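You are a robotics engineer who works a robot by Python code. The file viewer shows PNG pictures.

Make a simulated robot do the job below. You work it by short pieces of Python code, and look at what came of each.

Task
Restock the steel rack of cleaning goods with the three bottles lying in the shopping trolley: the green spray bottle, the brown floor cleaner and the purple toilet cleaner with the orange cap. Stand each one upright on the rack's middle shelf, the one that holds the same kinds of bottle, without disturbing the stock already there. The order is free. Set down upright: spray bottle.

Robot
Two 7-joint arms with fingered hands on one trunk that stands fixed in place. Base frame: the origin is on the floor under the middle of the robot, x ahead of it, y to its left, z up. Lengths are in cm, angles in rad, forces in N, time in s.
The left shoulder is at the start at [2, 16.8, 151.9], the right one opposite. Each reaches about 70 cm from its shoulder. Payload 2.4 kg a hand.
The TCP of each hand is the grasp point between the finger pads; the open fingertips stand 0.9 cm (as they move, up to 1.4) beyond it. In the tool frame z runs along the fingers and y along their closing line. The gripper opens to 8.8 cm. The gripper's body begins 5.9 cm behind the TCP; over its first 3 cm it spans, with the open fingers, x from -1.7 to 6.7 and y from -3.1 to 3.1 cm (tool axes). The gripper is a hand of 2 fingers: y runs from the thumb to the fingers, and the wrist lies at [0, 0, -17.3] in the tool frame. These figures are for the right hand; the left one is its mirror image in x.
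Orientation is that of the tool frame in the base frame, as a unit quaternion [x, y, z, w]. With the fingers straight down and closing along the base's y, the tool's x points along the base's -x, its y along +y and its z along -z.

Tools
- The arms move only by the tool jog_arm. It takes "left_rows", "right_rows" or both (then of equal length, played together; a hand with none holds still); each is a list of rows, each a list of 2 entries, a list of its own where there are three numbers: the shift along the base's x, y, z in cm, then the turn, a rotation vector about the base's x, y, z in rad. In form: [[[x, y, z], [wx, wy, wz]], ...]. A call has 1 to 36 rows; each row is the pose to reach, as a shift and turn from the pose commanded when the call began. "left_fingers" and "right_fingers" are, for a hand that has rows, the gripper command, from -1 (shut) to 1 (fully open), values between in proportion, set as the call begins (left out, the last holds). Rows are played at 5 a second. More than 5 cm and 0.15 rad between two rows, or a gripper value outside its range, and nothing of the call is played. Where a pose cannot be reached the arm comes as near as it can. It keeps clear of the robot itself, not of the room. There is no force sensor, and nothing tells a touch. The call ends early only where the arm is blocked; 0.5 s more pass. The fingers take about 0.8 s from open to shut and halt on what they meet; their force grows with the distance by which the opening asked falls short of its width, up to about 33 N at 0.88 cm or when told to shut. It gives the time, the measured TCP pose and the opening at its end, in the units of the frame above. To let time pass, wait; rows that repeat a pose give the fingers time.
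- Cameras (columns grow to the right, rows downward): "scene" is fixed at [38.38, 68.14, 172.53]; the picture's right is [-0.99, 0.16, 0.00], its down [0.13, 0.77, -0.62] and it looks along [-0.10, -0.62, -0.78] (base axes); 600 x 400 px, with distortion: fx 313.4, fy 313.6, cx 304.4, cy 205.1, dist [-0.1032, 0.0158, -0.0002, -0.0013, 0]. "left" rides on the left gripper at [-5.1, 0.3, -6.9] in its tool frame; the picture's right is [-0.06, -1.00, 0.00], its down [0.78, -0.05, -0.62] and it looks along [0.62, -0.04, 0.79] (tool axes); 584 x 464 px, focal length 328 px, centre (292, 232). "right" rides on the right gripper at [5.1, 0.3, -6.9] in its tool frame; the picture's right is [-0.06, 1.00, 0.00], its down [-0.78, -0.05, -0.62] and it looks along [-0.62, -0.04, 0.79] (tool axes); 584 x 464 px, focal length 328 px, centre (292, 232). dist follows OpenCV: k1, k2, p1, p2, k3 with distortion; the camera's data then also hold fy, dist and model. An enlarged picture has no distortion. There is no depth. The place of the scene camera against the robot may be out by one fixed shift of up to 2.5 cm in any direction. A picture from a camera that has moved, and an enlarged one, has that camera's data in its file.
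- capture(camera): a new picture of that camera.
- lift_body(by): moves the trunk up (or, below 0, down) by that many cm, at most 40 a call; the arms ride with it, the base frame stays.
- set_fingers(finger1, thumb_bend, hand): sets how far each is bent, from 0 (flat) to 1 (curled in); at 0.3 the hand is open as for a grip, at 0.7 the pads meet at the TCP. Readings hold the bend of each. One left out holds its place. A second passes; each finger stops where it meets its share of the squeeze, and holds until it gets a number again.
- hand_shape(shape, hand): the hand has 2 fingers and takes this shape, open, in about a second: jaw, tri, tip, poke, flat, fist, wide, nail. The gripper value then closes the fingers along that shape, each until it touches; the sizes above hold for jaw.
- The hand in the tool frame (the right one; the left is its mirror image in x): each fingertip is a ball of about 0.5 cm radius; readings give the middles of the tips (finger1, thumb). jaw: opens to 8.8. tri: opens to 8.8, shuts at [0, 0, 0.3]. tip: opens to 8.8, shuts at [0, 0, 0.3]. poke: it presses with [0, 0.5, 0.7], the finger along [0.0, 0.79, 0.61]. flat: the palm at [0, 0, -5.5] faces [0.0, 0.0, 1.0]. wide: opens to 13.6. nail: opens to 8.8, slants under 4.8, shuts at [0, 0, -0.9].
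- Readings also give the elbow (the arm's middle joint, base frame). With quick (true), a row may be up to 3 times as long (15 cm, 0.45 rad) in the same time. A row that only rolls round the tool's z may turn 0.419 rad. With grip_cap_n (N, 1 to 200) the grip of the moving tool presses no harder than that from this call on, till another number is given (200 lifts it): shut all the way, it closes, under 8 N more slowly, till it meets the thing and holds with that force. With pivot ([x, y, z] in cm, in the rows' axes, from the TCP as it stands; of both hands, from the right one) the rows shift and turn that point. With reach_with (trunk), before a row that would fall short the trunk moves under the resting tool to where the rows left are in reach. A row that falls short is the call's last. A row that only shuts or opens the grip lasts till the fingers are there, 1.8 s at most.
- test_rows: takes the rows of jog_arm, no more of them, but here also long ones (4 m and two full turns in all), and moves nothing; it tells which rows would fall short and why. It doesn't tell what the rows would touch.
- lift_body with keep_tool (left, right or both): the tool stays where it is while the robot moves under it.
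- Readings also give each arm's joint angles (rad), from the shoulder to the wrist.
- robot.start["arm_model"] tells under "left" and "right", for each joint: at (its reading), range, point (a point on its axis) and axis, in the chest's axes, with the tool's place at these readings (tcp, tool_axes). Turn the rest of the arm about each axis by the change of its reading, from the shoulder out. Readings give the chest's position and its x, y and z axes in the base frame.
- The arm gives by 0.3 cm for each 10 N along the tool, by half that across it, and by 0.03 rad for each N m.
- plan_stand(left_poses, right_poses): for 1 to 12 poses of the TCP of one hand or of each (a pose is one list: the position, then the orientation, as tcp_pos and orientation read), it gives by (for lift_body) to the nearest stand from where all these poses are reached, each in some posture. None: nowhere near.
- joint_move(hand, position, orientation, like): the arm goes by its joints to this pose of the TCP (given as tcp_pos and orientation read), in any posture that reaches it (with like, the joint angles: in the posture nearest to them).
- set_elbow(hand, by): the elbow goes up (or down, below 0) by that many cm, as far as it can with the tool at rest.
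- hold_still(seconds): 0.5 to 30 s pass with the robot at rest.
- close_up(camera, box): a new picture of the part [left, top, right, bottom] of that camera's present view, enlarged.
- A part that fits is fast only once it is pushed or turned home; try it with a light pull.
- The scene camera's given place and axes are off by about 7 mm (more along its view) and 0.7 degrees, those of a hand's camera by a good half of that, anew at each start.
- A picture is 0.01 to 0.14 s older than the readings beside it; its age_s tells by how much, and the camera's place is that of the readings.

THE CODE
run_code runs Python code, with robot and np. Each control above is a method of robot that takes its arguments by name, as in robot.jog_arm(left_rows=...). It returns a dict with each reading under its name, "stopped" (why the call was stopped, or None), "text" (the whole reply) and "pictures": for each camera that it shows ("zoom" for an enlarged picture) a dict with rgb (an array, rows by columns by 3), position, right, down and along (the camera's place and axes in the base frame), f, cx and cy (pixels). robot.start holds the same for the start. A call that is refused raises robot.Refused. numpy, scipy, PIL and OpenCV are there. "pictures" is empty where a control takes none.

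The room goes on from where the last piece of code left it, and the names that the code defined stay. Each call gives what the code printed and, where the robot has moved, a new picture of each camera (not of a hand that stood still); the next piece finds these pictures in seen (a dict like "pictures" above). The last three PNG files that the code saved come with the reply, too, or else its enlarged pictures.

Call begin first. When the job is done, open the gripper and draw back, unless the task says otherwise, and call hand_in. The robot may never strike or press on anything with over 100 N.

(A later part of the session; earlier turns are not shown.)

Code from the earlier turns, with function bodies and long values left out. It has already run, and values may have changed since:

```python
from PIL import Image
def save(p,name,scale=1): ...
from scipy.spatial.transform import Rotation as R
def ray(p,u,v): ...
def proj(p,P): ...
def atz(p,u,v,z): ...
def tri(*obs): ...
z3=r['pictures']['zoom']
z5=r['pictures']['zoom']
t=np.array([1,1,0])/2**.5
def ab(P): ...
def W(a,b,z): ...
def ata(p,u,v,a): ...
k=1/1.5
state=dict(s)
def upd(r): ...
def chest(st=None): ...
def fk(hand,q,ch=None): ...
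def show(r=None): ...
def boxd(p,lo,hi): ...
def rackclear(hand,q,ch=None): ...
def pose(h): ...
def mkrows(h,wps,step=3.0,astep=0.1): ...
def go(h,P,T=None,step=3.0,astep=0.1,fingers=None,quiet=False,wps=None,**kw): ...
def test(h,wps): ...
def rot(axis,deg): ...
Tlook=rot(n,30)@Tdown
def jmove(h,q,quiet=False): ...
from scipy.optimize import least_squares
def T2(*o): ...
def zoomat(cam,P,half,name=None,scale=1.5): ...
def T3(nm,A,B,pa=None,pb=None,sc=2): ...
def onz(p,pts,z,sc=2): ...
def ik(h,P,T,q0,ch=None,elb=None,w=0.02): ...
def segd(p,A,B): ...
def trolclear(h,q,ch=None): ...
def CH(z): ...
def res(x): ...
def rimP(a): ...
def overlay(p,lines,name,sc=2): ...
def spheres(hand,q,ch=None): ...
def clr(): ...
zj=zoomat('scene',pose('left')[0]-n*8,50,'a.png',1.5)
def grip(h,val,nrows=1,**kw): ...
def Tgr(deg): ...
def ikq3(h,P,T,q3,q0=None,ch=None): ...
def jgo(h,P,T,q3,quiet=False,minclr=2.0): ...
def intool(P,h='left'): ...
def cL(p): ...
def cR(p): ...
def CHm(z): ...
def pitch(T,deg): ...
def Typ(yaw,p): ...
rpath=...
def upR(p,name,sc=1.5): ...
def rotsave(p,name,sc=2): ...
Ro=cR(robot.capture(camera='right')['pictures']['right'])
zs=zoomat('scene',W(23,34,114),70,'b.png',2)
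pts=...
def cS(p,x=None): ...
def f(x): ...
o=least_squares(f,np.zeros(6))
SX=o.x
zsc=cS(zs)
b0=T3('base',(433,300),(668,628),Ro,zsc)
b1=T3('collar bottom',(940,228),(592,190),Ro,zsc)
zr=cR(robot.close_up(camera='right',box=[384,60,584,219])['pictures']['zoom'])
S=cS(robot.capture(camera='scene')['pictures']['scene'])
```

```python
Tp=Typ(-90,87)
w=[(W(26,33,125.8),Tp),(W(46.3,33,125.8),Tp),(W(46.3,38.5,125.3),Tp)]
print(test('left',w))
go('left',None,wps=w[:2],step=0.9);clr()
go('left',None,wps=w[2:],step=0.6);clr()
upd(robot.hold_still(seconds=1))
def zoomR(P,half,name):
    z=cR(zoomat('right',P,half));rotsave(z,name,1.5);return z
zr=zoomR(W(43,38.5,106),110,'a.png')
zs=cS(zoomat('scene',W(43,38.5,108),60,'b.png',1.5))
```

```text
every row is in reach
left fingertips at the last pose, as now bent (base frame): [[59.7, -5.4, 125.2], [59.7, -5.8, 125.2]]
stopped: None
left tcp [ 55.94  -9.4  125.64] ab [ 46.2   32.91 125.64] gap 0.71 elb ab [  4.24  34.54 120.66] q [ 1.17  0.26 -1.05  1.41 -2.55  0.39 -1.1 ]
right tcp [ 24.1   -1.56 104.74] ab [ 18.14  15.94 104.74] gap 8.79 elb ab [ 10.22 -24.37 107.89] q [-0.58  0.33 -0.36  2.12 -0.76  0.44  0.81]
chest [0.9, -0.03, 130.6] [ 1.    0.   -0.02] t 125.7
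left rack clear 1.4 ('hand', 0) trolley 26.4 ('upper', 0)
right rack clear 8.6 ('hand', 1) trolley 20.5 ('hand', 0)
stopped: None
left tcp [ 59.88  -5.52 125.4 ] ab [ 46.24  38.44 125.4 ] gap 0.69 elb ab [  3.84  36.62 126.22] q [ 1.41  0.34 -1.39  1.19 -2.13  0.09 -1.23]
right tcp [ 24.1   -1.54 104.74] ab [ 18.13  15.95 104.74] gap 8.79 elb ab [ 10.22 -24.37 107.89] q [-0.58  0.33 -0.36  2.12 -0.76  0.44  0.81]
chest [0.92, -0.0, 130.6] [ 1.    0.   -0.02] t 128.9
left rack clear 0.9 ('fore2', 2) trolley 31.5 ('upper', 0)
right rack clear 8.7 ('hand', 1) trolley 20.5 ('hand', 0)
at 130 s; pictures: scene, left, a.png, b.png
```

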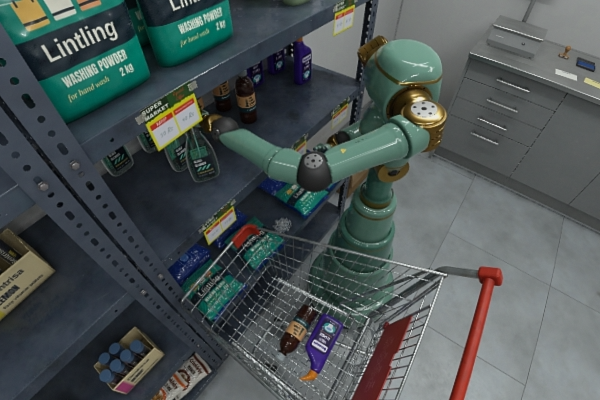

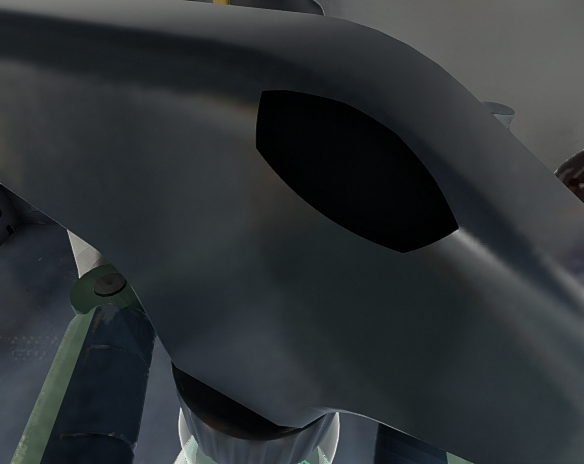

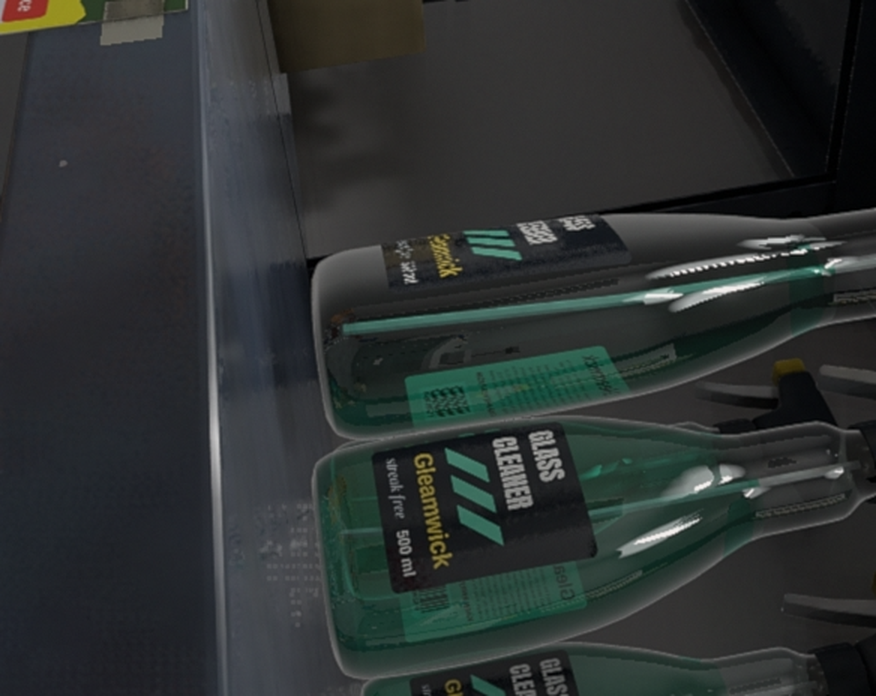

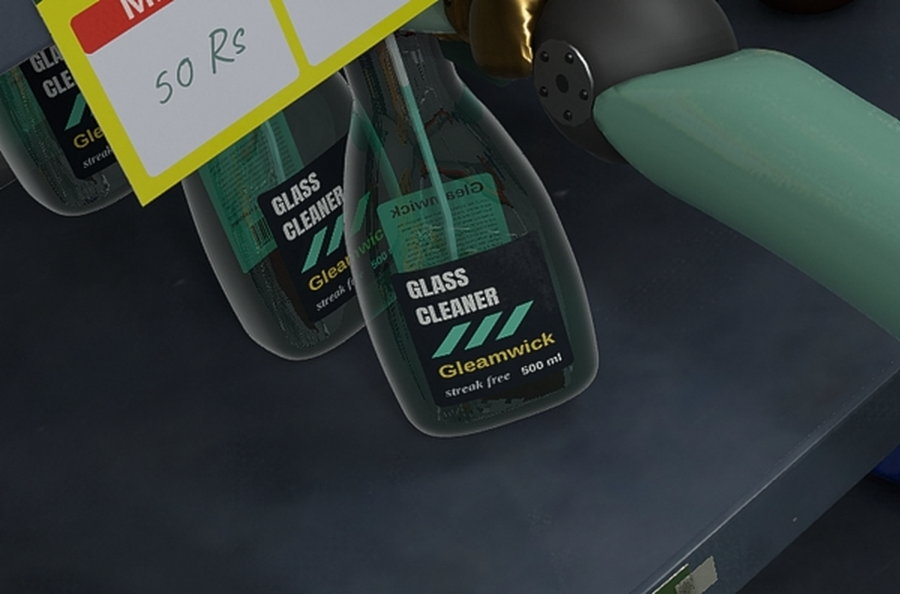

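```python
Tp=Typ(-68,88)
Cb=W(43.3,38.6,0)
def tcpfor(z): 
    P=Cb+Tp[:,2]*3.0;P[2]=z;return P
go('left',tcpfor(124.7),Tp,step=0.4,astep=0.04);clr()
upd(robot.hold_still(seconds=1))
Z=[];Zs=[]
for z in (124.7,123.9,123.2,122.5):
    if z<124.6: go('left',tcpfor(z),Tp,step=0.3,quiet=True)
    zr=cR(robot.close_up(camera='right',box=[215,215,335,310])['pictures']['zoom']);Z.append(zr['rgb'])
    print(z,ab(state['left_tcp_pos']),state['left_fingertips'])
Image.fromarray(np.vstack([np.hstack(Z[:2]),np.hstack(Z[2:])]).astype(np.uint8)).save('a.png')
zs=cS(zoomat('scene',W(43,38.5,108),60,'b.png',1.5))
```

```text
stopped: None
left tcp [ 60.62  -4.57 124.77] ab [ 46.1   39.63 124.77] gap 0.7 elb ab [ 10.47  21.57 114.5 ] q [ 0.82 -0.33 -0.07  1.3  -2.85  0.66 -1.98]
right tcp [ 24.1   -1.6  104.74] ab [ 18.17  15.91 104.74] gap 8.79 elb ab [ 10.25 -24.27 107.65] q [-0.58  0.31 -0.35  2.12 -0.79  0.45  0.84]
chest [0.89, -0.08, 130.6] [ 1.    0.   -0.02] t 132.9
left rack clear 2.4 ('hand', 0) trolley 23.2 ('upper', 0)
right rack clear 8.6 ('hand', 1) trolley 20.5 ('hand', 0)
124.7 [ 46.11  39.62 124.76] [[0.04, -0.03, -0.22], [0.01, -0.27, 0.13]]
123.9 [ 46.05  39.85 124.27] [[0.04, -0.03, -0.22], [0.01, -0.27, 0.13]]
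123.2 [ 46.17  39.92 123.35] [[-0.06, 0.23, 0.25], [-0.04, -0.32, 0.29]]
122.5 [ 45.98  40.   122.48] [[0.0, -0.03, 0.03], [0.01, -0.39, 0.19]]
at 138 s; pictures: scene, left, a.png, b.png
```

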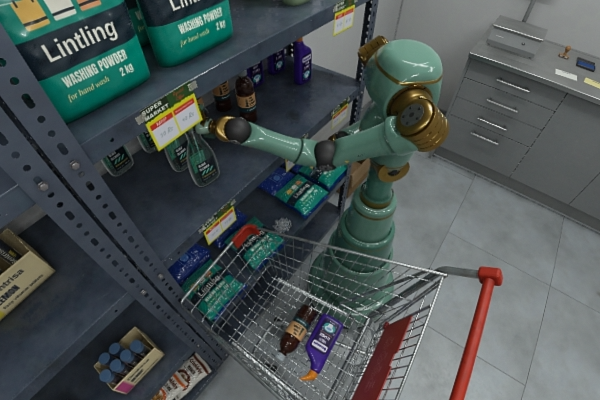

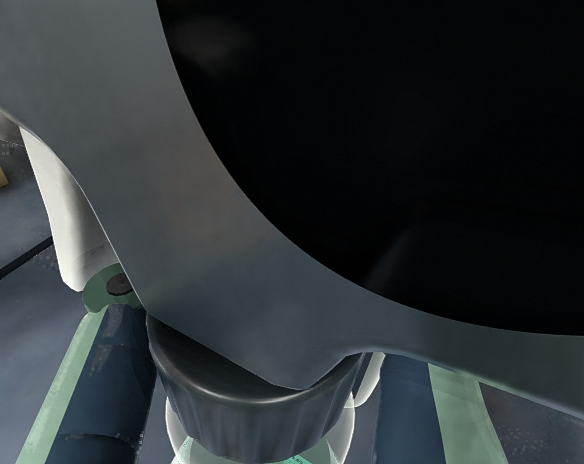

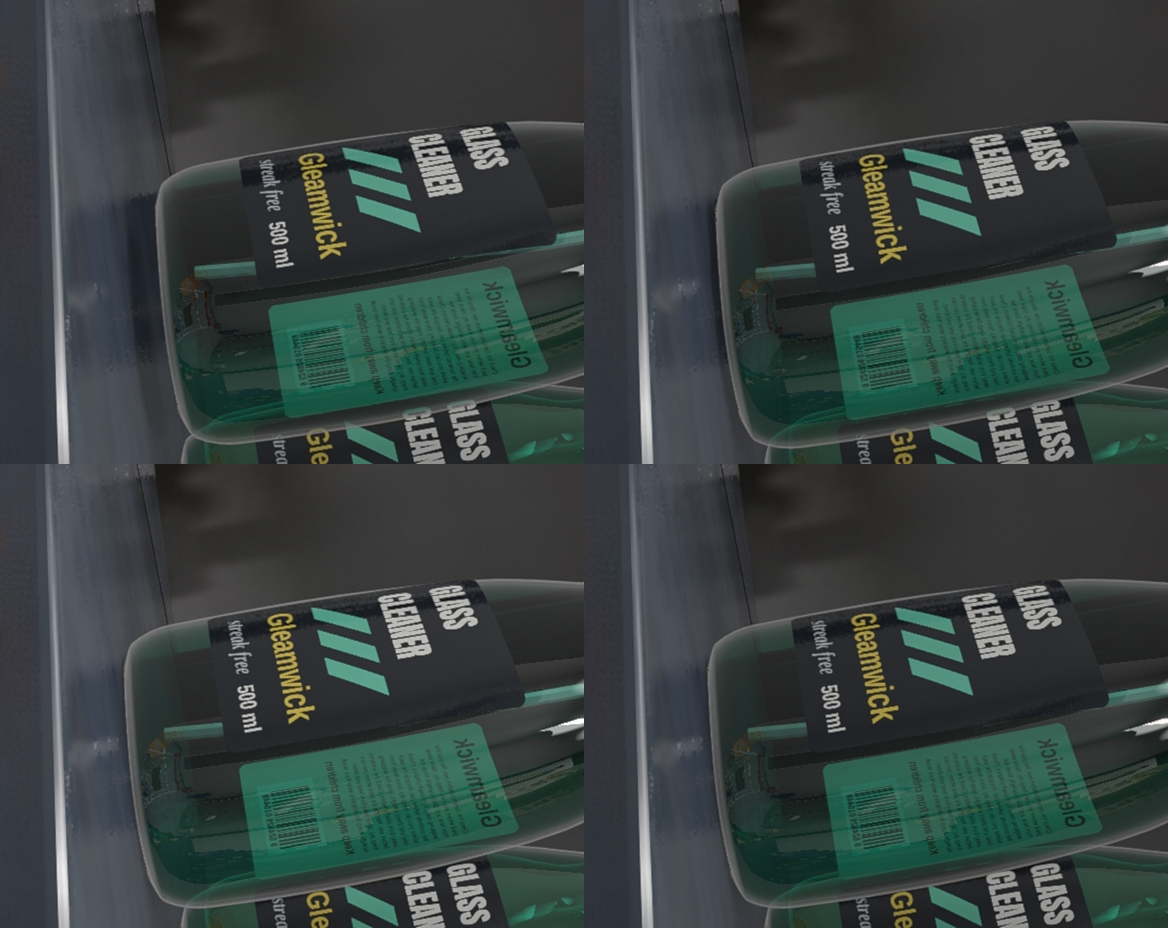

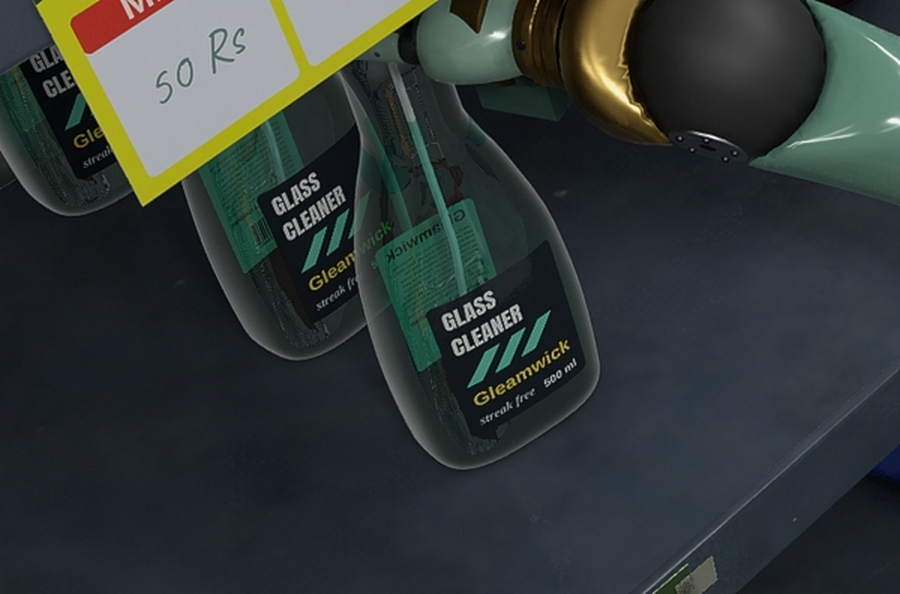

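```python
def armdist():
    A=spheres('left',state['left_joint angles']);B=spheres('right',state['right_joint angles'])
    return min((np.linalg.norm(p-q)-r1-r2,n1,n2) for p,r1,n1 in A for q,r2,n2 in B)
show();print(armdist())
r=upd(robot.set_elbow(hand='left',by=8));show(r);clr();print(armdist())
Z=[]
for z in (121.3,120.1):
    go('left',tcpfor(z),Tp,step=0.3,quiet=True)
    zr=cR(robot.close_up(camera='right',box=[215,180,435,354])['pictures']['zoom']);Z.append(zr['rgb'])
    print(z,ab(state['left_tcp_pos']),state['left_fingertips'],armdist())
Image.fromarray(np.hstack(Z).astype(np.uint8)).save('a.png')
zs=cS(zoomat('scene',W(43,38.5,108),60,'b.png',1.5))
```

```text
left tcp [ 60.8   -4.23 122.48] ab [ 45.98  40.   122.48] gap 0.15 elb ab [ 11.01  19.79 114.22] q [ 0.78 -0.4   0.02  1.27 -2.86  0.57 -2.12]
right tcp [ 24.09  -1.61 104.74] ab [ 18.17  15.9  104.74] gap 8.79 elb ab [ 10.33 -24.53 107.76] q [-0.58  0.31 -0.35  2.12 -0.79  0.45  0.84]
chest [0.86, -0.05, 130.4] [ 1.    0.   -0.02] t 137.7
(np.float64(3.9715974638357388), 'fore', 'hand')
stopped: None
left tcp [ 60.8   -4.22 122.48] ab [ 45.98  40.01 122.48] gap 0.15 elb ab [ 11.01  19.79 114.22] q [ 0.78 -0.4   0.02  1.27 -2.86  0.57 -2.12]
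right tcp [ 24.09  -1.61 104.74] ab [ 18.17  15.9  104.74] gap 8.79 elb ab [ 10.33 -24.53 107.76] q [-0.58  0.31 -0.35  2.12 -0.79  0.45  0.84]
chest [0.86, -0.05, 130.4] [ 1.    0.   -0.02] t 138.1
left rack clear 4.9 ('hand', 0) trolley 23.4 ('upper', 0)
right rack clear 8.6 ('hand', 1) trolley 20.4 ('hand', 0)
(np.float64(3.9762623556643053), 'fore', 'hand')
121.3 [ 46.08  40.2  122.36] [[0.0, -0.03, 0.03], [0.01, -0.39, 0.19]] (np.float64(3.960757229647786), 'fore', 'hand')
120.1 [ 46.08  40.18 122.35] [[0.0, -0.03, 0.03], [0.01, -0.39, 0.19]] (np.float64(3.960757229647786), 'fore', 'hand')
at 139 s; pictures: scene, a.png, b.png
```

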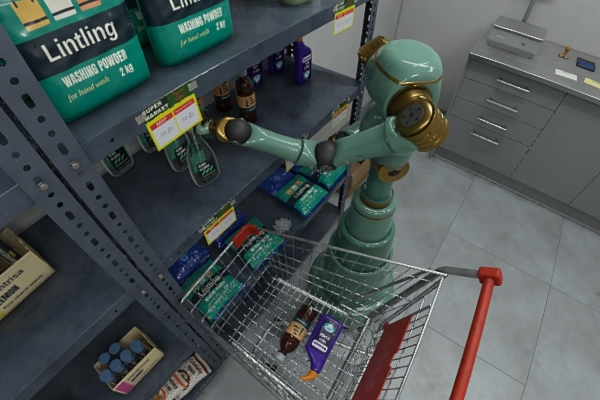

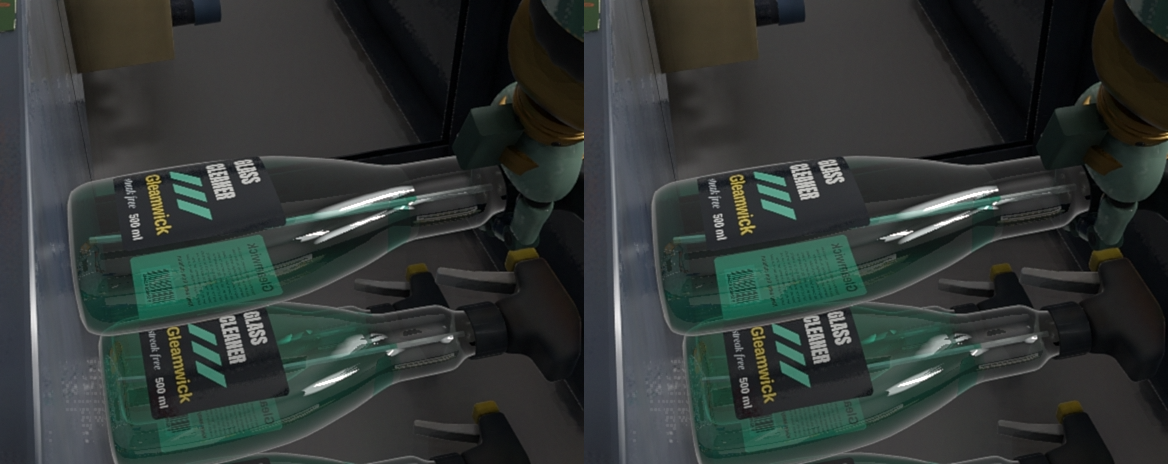

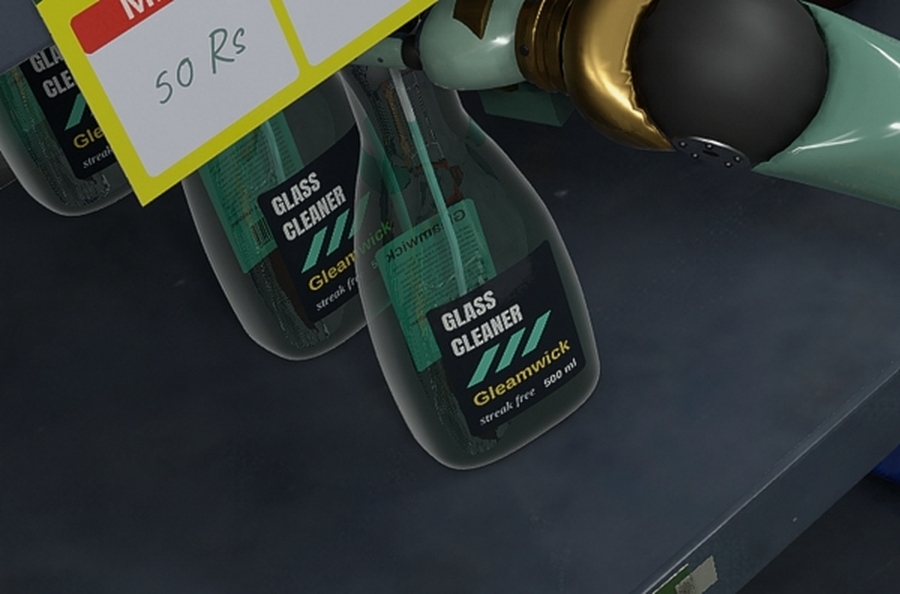

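```python
r=grip('left',-0.85);print(r['left_finger_gap'],r['left_fingertips'],r['left_bend'],ab(r['left_tcp_pos']))
r=upd(robot.lift_body(by=-2));show(r);clr();print(armdist(),R.from_matrix(pose('left')[1].as_matrix()@Tp.T).as_rotvec())
zr=cR(robot.close_up(camera='right',box=[215,160,475,366])['pictures']['zoom']);rotsave(zr,'a.png',1.5)
zs=cS(zoomat('scene',W(43,38.5,108),60,'b.png',1.5))
```

```text
1.09 [[0.03, 0.97, 0.31], [0.06, -1.11, 0.35]] [0.66, 0.65] [ 46.08  40.18 122.35]
stopped: None
left tcp [ 60.91  -4.27 120.39] ab [ 46.09  40.05 120.39] gap 1.1 elb ab [ 11.13  19.35 111.96] q [ 0.77 -0.41  0.04  1.28 -2.85  0.58 -2.15]
right tcp [ 24.11  -1.59 102.71] ab [ 18.17  15.92 102.71] gap 8.79 elb ab [ 13.93 -25.46 105.87] q [-0.51  0.46 -0.48  2.12 -0.37  0.35  0.47]
chest [0.94, -0.09, 128.53] [ 1.    0.   -0.03] t 141.4
left rack clear 6.0 ('hand', 2) trolley 22.0 ('upper', 0)
right rack clear 8.4 ('hand', 1) trolley 19.4 ('hand', 0)
(np.float64(3.6041991952340577), 'fore', 'hand') [-0.01 -0.02 -0.02]
at 141 s; pictures: scene, right, left, a.png, b.png
```

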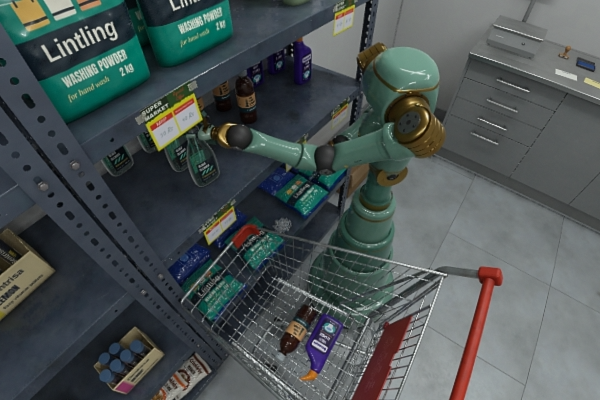

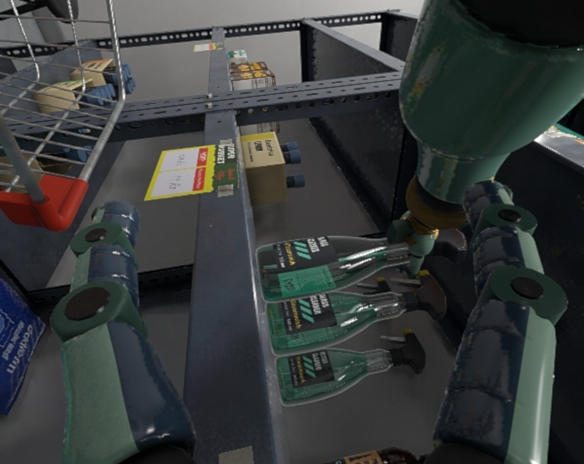

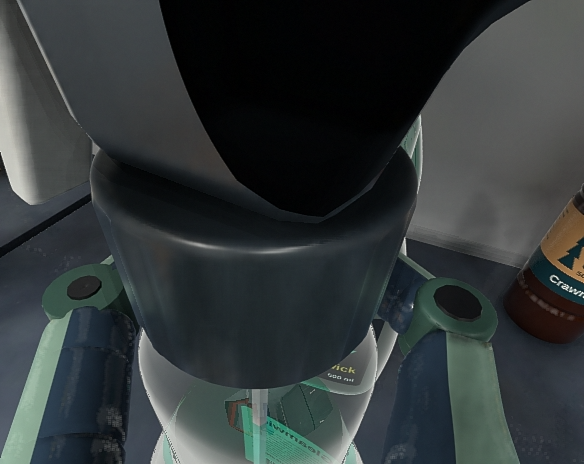

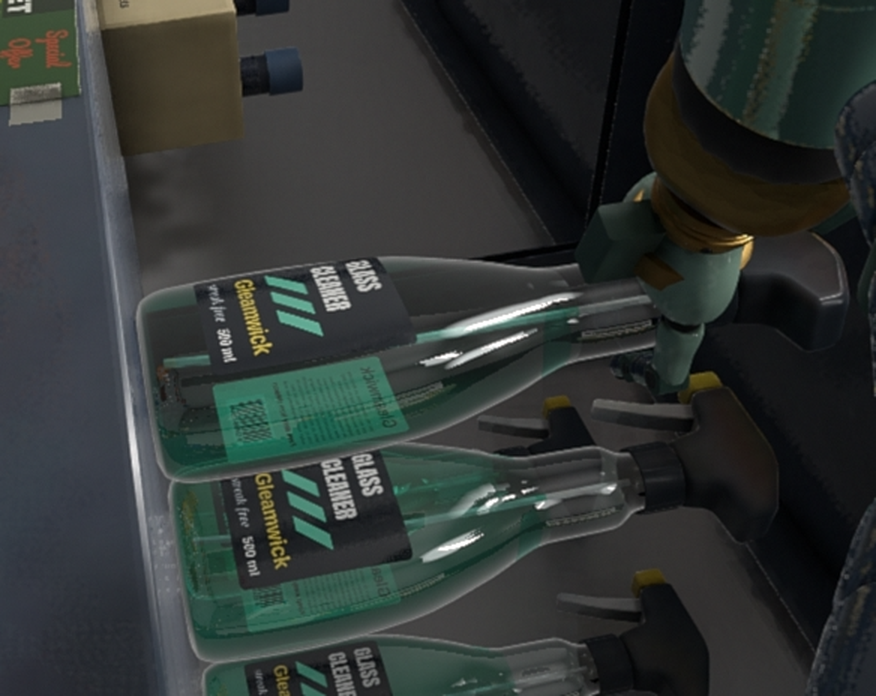

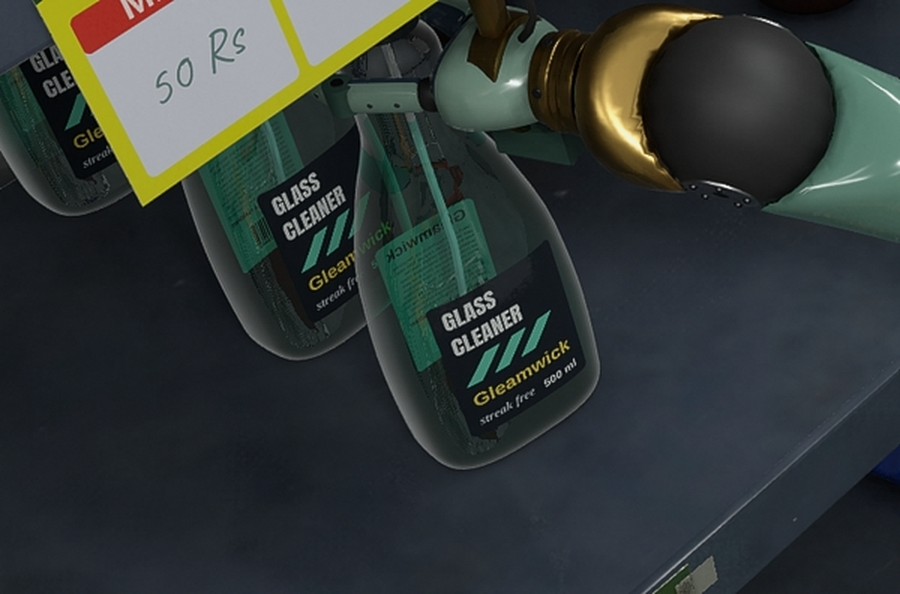

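```python
r=upd(robot.lift_body(by=-2));show(r);clr();print(armdist())
ims=[robot.capture(camera='left')['pictures']['left']['rgb']]
for v in (-0.5,0.1):
    r=grip('left',v);print(r['left_finger_gap'],r['left_fingertips'],ab(r['left_tcp_pos']))
ims.append(robot.capture(camera='left')['pictures']['left']['rgb'])
Image.fromarray(np.hstack(ims).astype(np.uint8)).save('a.png')
zs=cS(zoomat('scene',W(43,38.5,108),60,'b.png',1.5))
```

```text
stopped: None
left tcp [ 60.95  -4.15 118.52] ab [ 46.03  40.16 118.52] gap 1.1 elb ab [ 10.73  19.52 110.09] q [ 0.77 -0.41  0.04  1.29 -2.86  0.58 -2.15]
right tcp [ 24.2   -1.66 100.72] ab [ 18.29  15.94 100.72] gap 8.79 elb ab [ 15.34 -25.52 104.09] q [-0.48  0.51 -0.53  2.12 -0.17  0.34  0.3 ]
chest [1.02, -0.08, 126.48] [ 1.    0.   -0.03] t 142.3
left rack clear 7.3 ('hand', 2) trolley 20.2 ('upper', 0)
right rack clear 8.4 ('hand', 1) trolley 18.5 ('hand', 0)
(np.float64(3.5938779582585934), 'fore', 'hand')
3.43 [[0.0, 2.15, 0.32], [-0.05, -2.26, 0.28]] [ 46.05  40.16 118.47]
7.35 [[-0.01, 4.26, 0.32], [0.05, -4.28, 0.33]] [ 46.05  40.16 118.47]
at 144 s; pictures: scene, right, left, a.png, b.png
```

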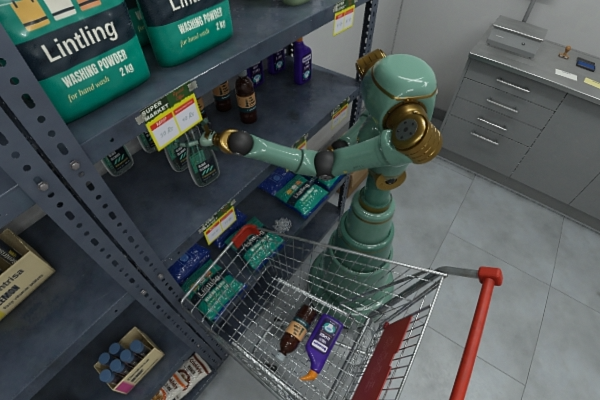

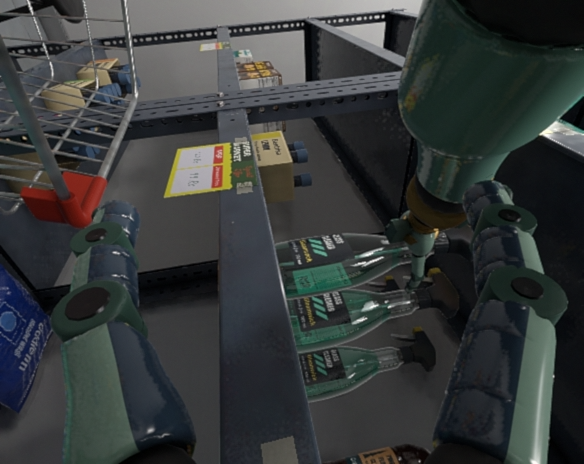

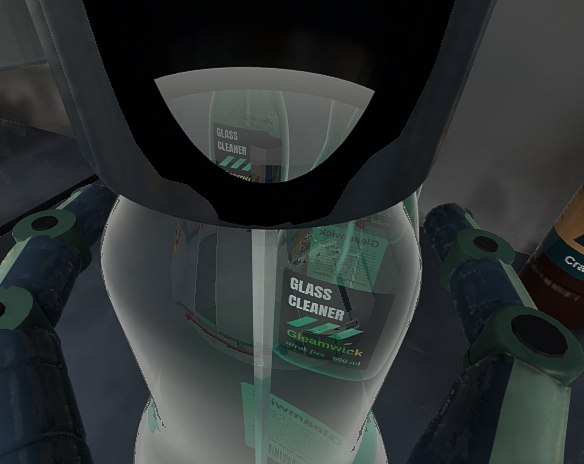

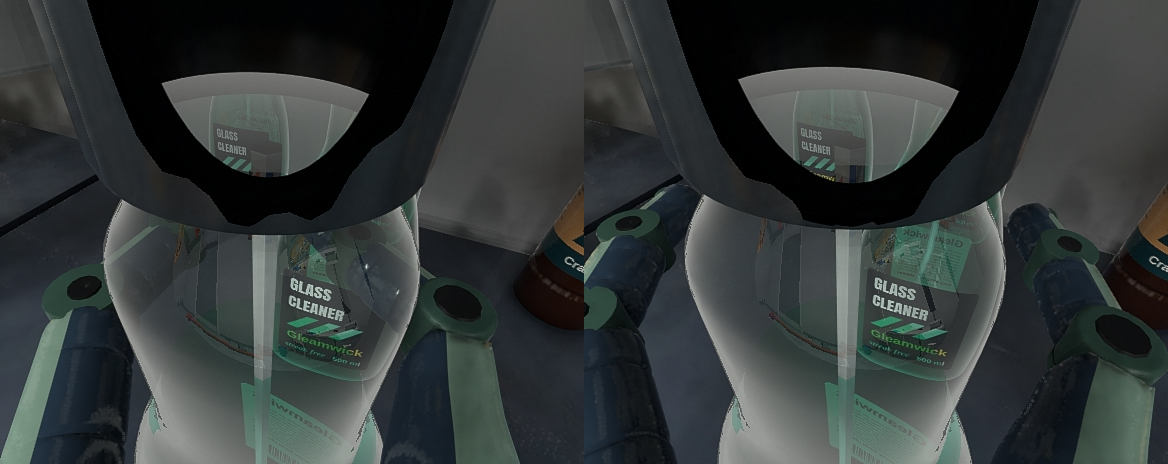

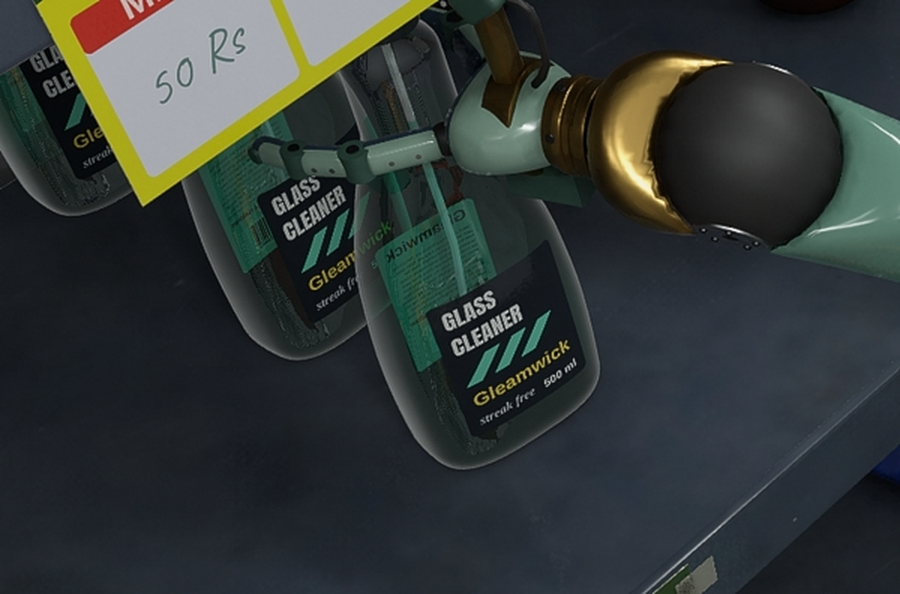

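```python
for q in (rpath[3],):
    print(rackclear('right',q));jmove('right',q)
print(armdist())
P,Q=pose('left')
w=[(P-Q.as_matrix()[:,2]*3+t*0.3,Typ(-73,88)),(W(38,38.3,118.7),Typ(-80,88))]
print(test('left',w))
go('left',None,wps=w,step=0.7,astep=0.03);clr();print(armdist())
```

```text
(np.float64(8.469028239339572), 'hand', 1)
right jmove None [-0.56  0.28 -0.35  1.83 -0.63  0.35  0.74] err 0.072 elb [  9.64 -23.34 103.29] tcp [20.15 14.28 89.44]
(np.float64(13.359429800174718), 'fore', 'hand')
every row is in reach
left fingertips at the last pose, as now bent (base frame): [[56.6, 3.5, 118.6], [51.7, -3.6, 118.6]]
stopped: None
left tcp [ 53.76   0.2  118.72] ab [ 37.87  38.16 118.72] gap 7.36 elb ab [  3.56  23.58 105.08] q [ 0.59 -0.08 -0.17  1.73 -2.55  0.84 -1.98]
right tcp [24.32 -4.13 89.48] ab [20.12 14.28 89.48] gap 8.79 elb ab [  9.72 -23.27 103.53] q [-0.56  0.28 -0.35  1.83 -0.63  0.35  0.74]
chest [0.98, -0.06, 126.58] [ 1.    0.   -0.03] t 149.3
left rack clear 4.8 ('hand', 2) trolley 12.1 ('upper', 0)
right rack clear 8.5 ('hand', 1) trolley 19.7 ('hand', 0)
(np.float64(16.19415051454869), 'fore', 'hand')
at 149 s; pictures: scene, right, left
```

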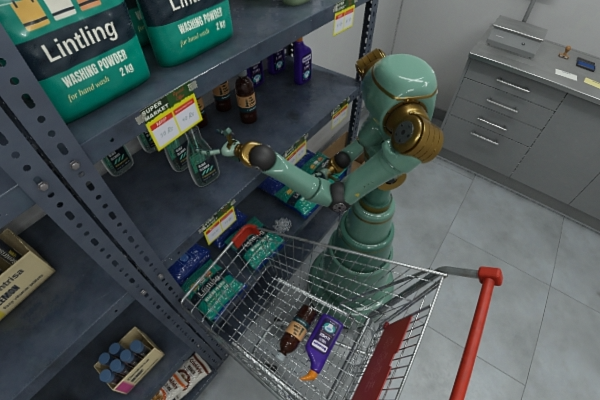

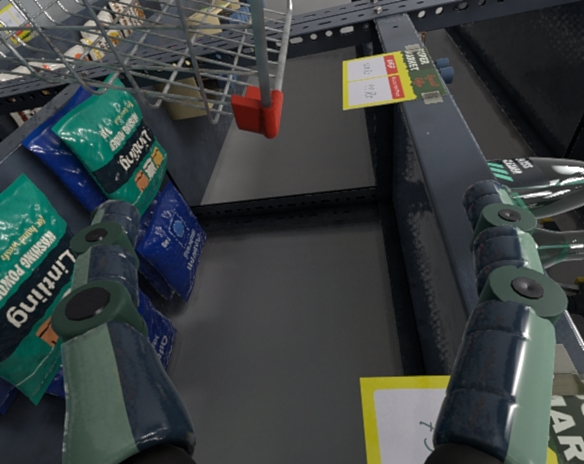

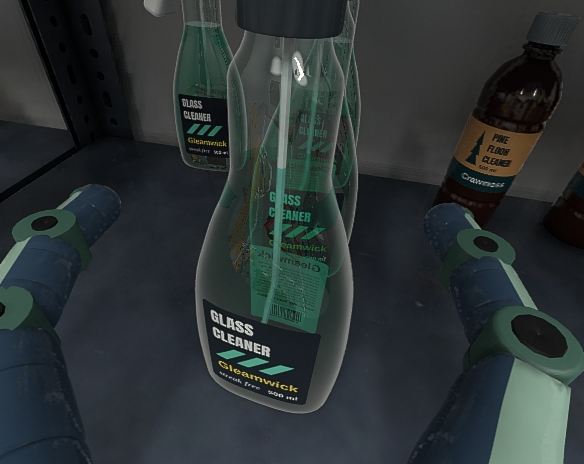

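```python
r=upd(robot.set_elbow(hand='left',by=10));show(r);clr()
w=[(W(30,39,119),Typ(-88,86))]
go('left',None,wps=w,step=1.5,astep=0.05);clr()
for q in (rpath[2],rpath[1],rpath[0]):
    print(rackclear('right',q));jmove('right',q)
```

```text
stopped: None
left tcp [ 53.91   0.29 118.75] ab [ 37.92  38.33 118.75] gap 7.36 elb ab [ -3.48  36.12 112.06] q [ 0.93  0.5  -0.9   1.73 -2.85  0.49 -0.9 ]
right tcp [24.25 -4.01 89.47] ab [19.98 14.31 89.47] gap 8.79 elb ab [  9.6  -23.68 103.32] q [-0.56  0.28 -0.35  1.84 -0.63  0.34  0.74]
chest [0.9, -0.02, 126.41] [ 1.    0.   -0.03] t 150.7
left rack clear 4.9 ('hand', 2) trolley 17.1 ('upper', 0)
right rack clear 8.6 ('hand', 1) trolley 19.7 ('hand', 0)
stopped: None
left tcp [ 48.73   6.18 118.92] ab [ 30.09  38.83 118.92] gap 7.36 elb ab [-11.83  38.3  114.69] q [ 0.89  0.84 -0.89  1.96 -2.42  0.36 -1.13]
right tcp [24.24 -4.   89.47] ab [19.97 14.31 89.47] gap 8.79 elb ab [  9.59 -23.55 103.05] q [-0.56  0.29 -0.35  1.84 -0.63  0.34  0.74]
chest [0.87, 0.01, 126.38] [ 1.    0.   -0.03] t 153.0
left rack clear 7.6 ('hand', 2) trolley 19.1 ('upper', 0)
right rack clear 8.6 ('hand', 1) trolley 19.7 ('hand', 0)
(np.float64(9.90754365928864), 'hand', 7)
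right jmove None [-0.61  0.21 -0.26  1.56 -0.45  0.06  0.54] err 0.045 elb [  7.4  -23.05 103.67] tcp [21.33  5.44 75.44]
(np.float64(7.454640002732589), 'hand', 7)
right jmove None [-0.69  0.23 -0.12  1.38 -0.09 -0.29  0.18] err 0.017 elb [  6.99 -25.15 104.64] tcp [ 19.68 -11.01  66.9 ]
(np.float64(8.591538444173345), 'hand', 7)
right jmove None [-0.74  0.29 -0.02  1.26  0.01 -0.54  0.02] err 0.022 elb [  7.64 -26.8  106.02] tcp [ 18.44 -24.38  65.88]
at 157 s; pictures: scene, right, left
```

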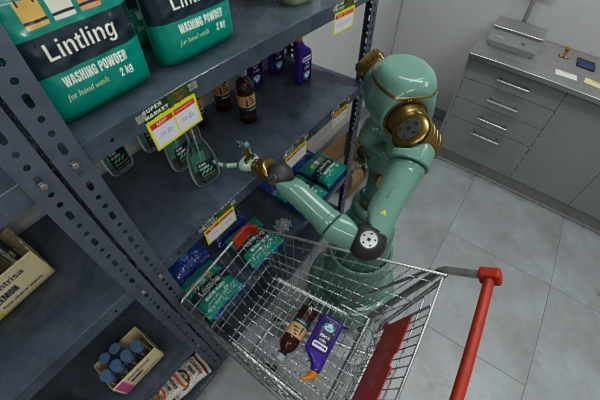

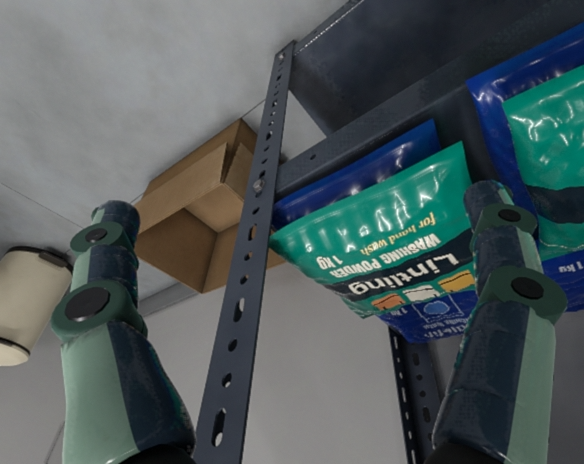

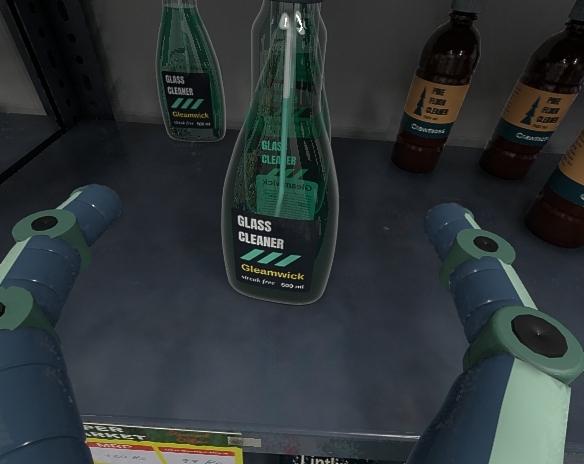

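```python
w=[(W(19,43,118),Typ(-85,80)),(W(10,50,111),Typ(-35,50)),(W(3,54,98),Typ(0,30))]
print(test('left',w))
go('left',None,wps=w,step=2.5,astep=0.1);clr()
zB=cL(zoomat('left',W(-6,51,62),130,'b.png',2))
go('left',W(-13,54,98),Tlook);clr()
zA=cL(zoomat('left',W(-6,51,62),130,'a.png',2))
```

```text
every row is in reach
left fingertips at the last pose, as now bent (base frame): [[37.4, 39.3, 97.7], [43.5, 33.2, 97.7]]
stopped: None
left tcp [40.35 36.16 97.94] ab [ 2.96 54.1  97.94] gap 7.36 elb ab [-20.23  36.44 115.95] q [ 0.58  1.12 -0.78  1.8  -2.49  1.38 -0.18]
right tcp [ -4.18 -30.24  65.9 ] ab [ 18.43 -24.34  65.9 ] gap 8.79 elb ab [  7.64 -26.8  106.02] q [-0.74  0.29 -0.02  1.26  0.01 -0.54  0.02]
chest [0.94, 0.1, 126.54] [ 1.    0.   -0.03] t 162.3
left rack clear 21.8 ('hand', 1) trolley 15.7 ('upper', 4)
right rack clear 8.6 ('hand', 7) trolley 50.7 ('fore2', 0)
stopped: None
left tcp [28.97 47.25 98.1 ] ab [-12.93  53.9   98.1 ] gap 7.36 elb ab [-28.07  33.97 129.31] q [ 0.24  1.74 -0.89  1.92 -2.35  0.74  0.  ]
right tcp [ -4.12 -30.13  65.9 ] ab [ 18.39 -24.22  65.9 ] gap 8.79 elb ab [  7.64 -26.8  106.02] q [-0.74  0.29 -0.02  1.26  0.01 -0.54  0.02]
chest [0.89, 0.14, 126.54] [ 1.    0.   -0.03] t 164.7
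left rack clear 37.5 ('upper', 0) trolley 11.1 ('hand', 3)
right rack clear 8.7 ('hand', 7) trolley 50.7 ('fore2', 0)
at 165 s; pictures: scene, left, b.png, a.png
```

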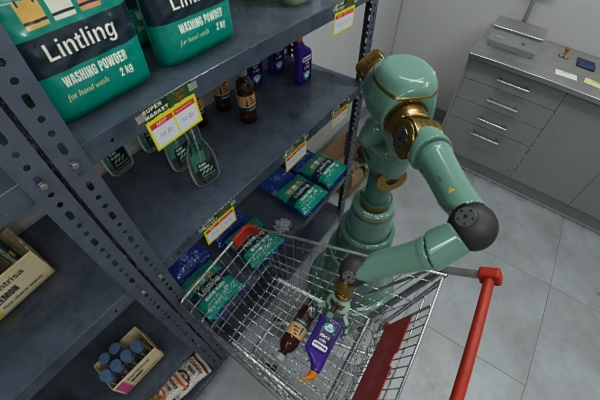

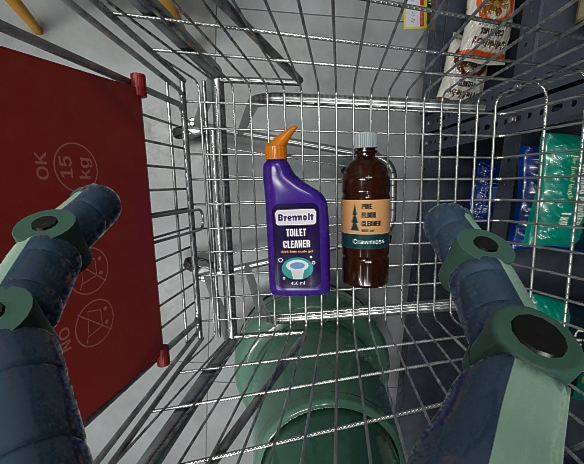

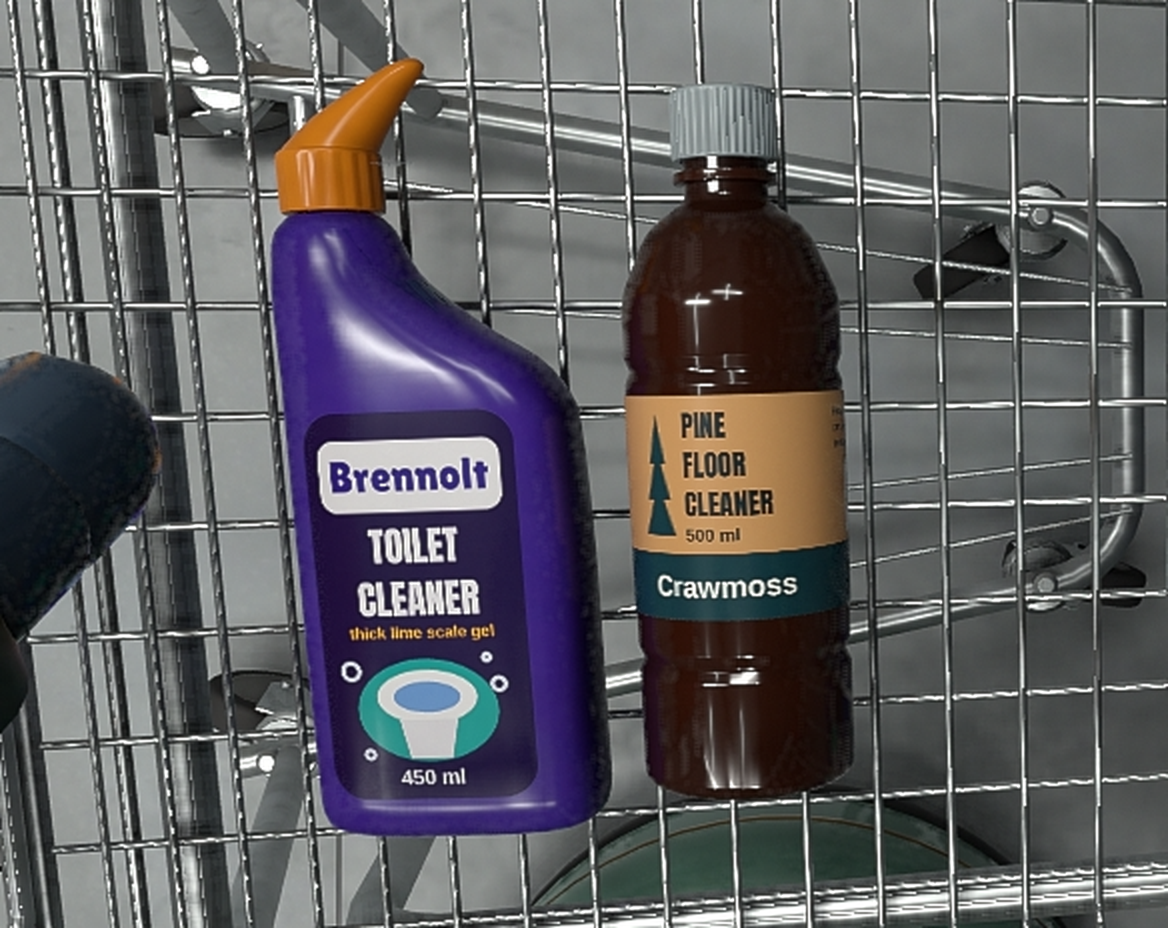

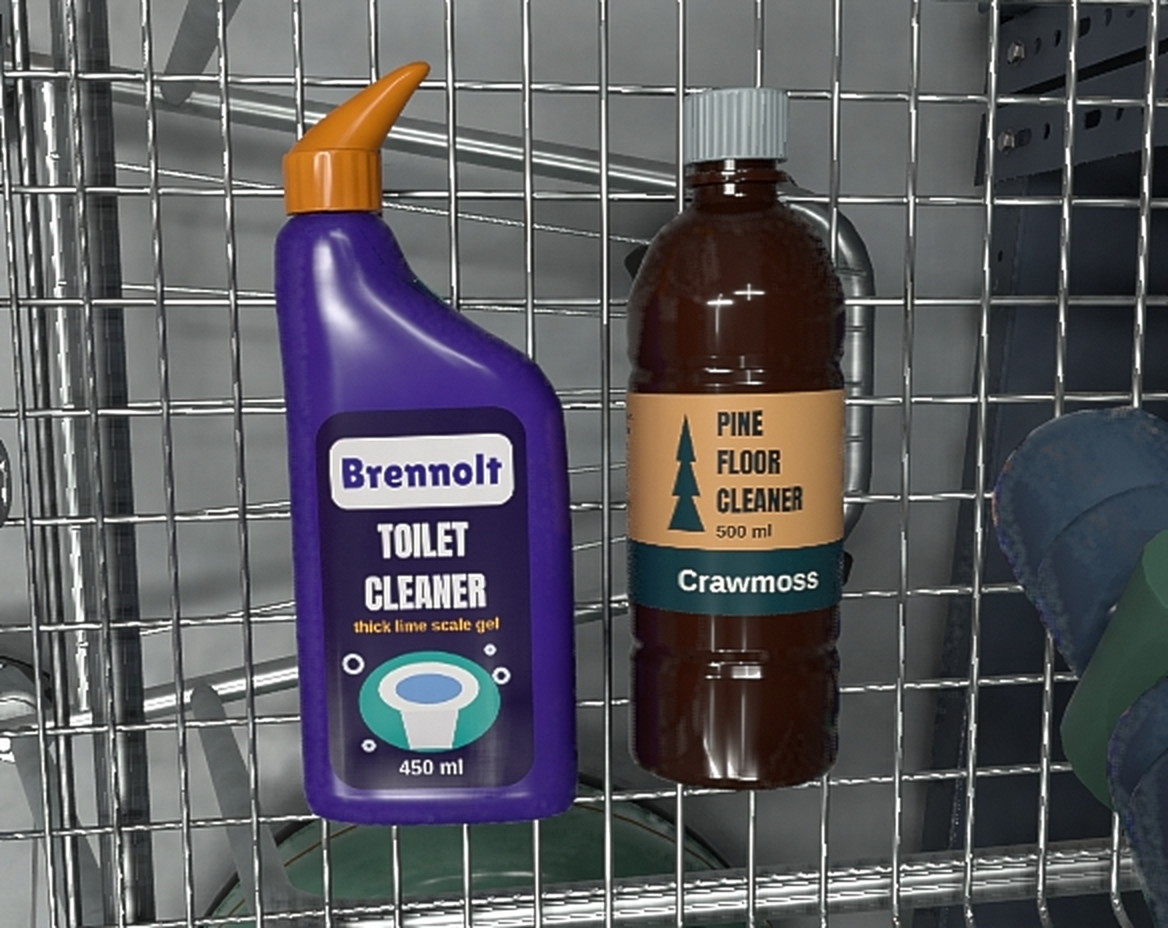

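```python
T3('orange tip',(425,65),(419,62))
T3('pur B',(352,472),(339,478));T3('pur t',(494,468),(481,473));T3('pur logo',(430,689),(427,697))
T3('pur collar',(332,181),(330,181))
T3('tree tip',(686,414),(656,416));T3('br C',(686,581),(664,586));T3('br s',(812,580),(790,584));T3('PINE E',(758,423),(721,424));T3('cap',(736,125),(723,121))
for A,B in [((605,300),(558,305)),((908,301),(858,300)),((907,503),(863,512)),((232,301),(188,306)),((245,612),(215,634)),((604,86),(545,86))]: T3('wire',A,B)
print('brown A',onz(zA,[(628,400),(632,740),(845,400),(839,740),(735,790),(736,88)],61.3))
print('brown B',onz(zB,[(625,400),(645,750),(843,400),(853,750),(750,800),(723,85)],61.3))
print('purple A',onz(zA,[(275,260),(289,500),(304,790),(568,440),(576,790),(440,825)],60.2))
print('purple B',onz(zB,[(272,260),(320,790)],61),onz(zB,[(584,440),(611,790)],59))
```

```text
orange tip [-10.95  62.87  59.4 ] [0.05 0.05]
pur B [-12.51  50.5   61.69] [0.09 0.09]
pur t [-8.27 50.89 61.98] [0.08 0.08]
pur logo [-9.78 44.02 62.03] [0.07 0.07]
pur collar [-13.6   59.24  59.38] [0.06 0.06]
tree tip [-2.96 52.92 63.48] [0.07 0.07]
br C [-2.56 48.05 63.6 ] [0.07 0.07]
br s [ 1.08 48.33 63.86] [0.06 0.06]
PINE E [-1.04 52.82 64.19] [0.06 0.06]
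cap [-1.64 61.49 60.95] [0.03 0.03]
wire [-5.66 55.94 64.08] [0.14 0.14]
wire [ 2.64 56.46 64.9 ] [0.07 0.07]
wire [ 3.07 50.79 65.33] [0.16 0.16]
wire [-16.19  55.32  63.12] [0.13 0.13]
wire [-15.41  46.18  63.43] [0.3 0.3]
wire [-6.15 61.76 64.04] [0.13 0.13]
brown A [array([-4.27, 53.2 ]), array([-3.29, 42.59]), array([ 2.36, 53.58]), array([ 3.27, 42.91]), array([ 0.12, 41.12]), array([-1.82, 62.52])]
brown B [array([-4.21, 53.16]), array([-3.31, 42.41]), array([ 2.28, 53.52]), array([ 3.12, 42.73]), array([-0.01, 40.96]), array([-1.63, 62.41])]
purple A [array([-15.19,  56.78]), array([-14.42,  49.45]), array([-13.51,  40.1 ]), array([-5.84, 51.81]), array([-4.74, 40.53]), array([-9.06, 39.14])]
purple B [array([-14.7 ,  56.67]), array([-13.36,  40.56])] [array([-5.85, 51.73]), array([-4.71, 40.36])]
at 165 s; pictures: none, as the robot has not moved
```

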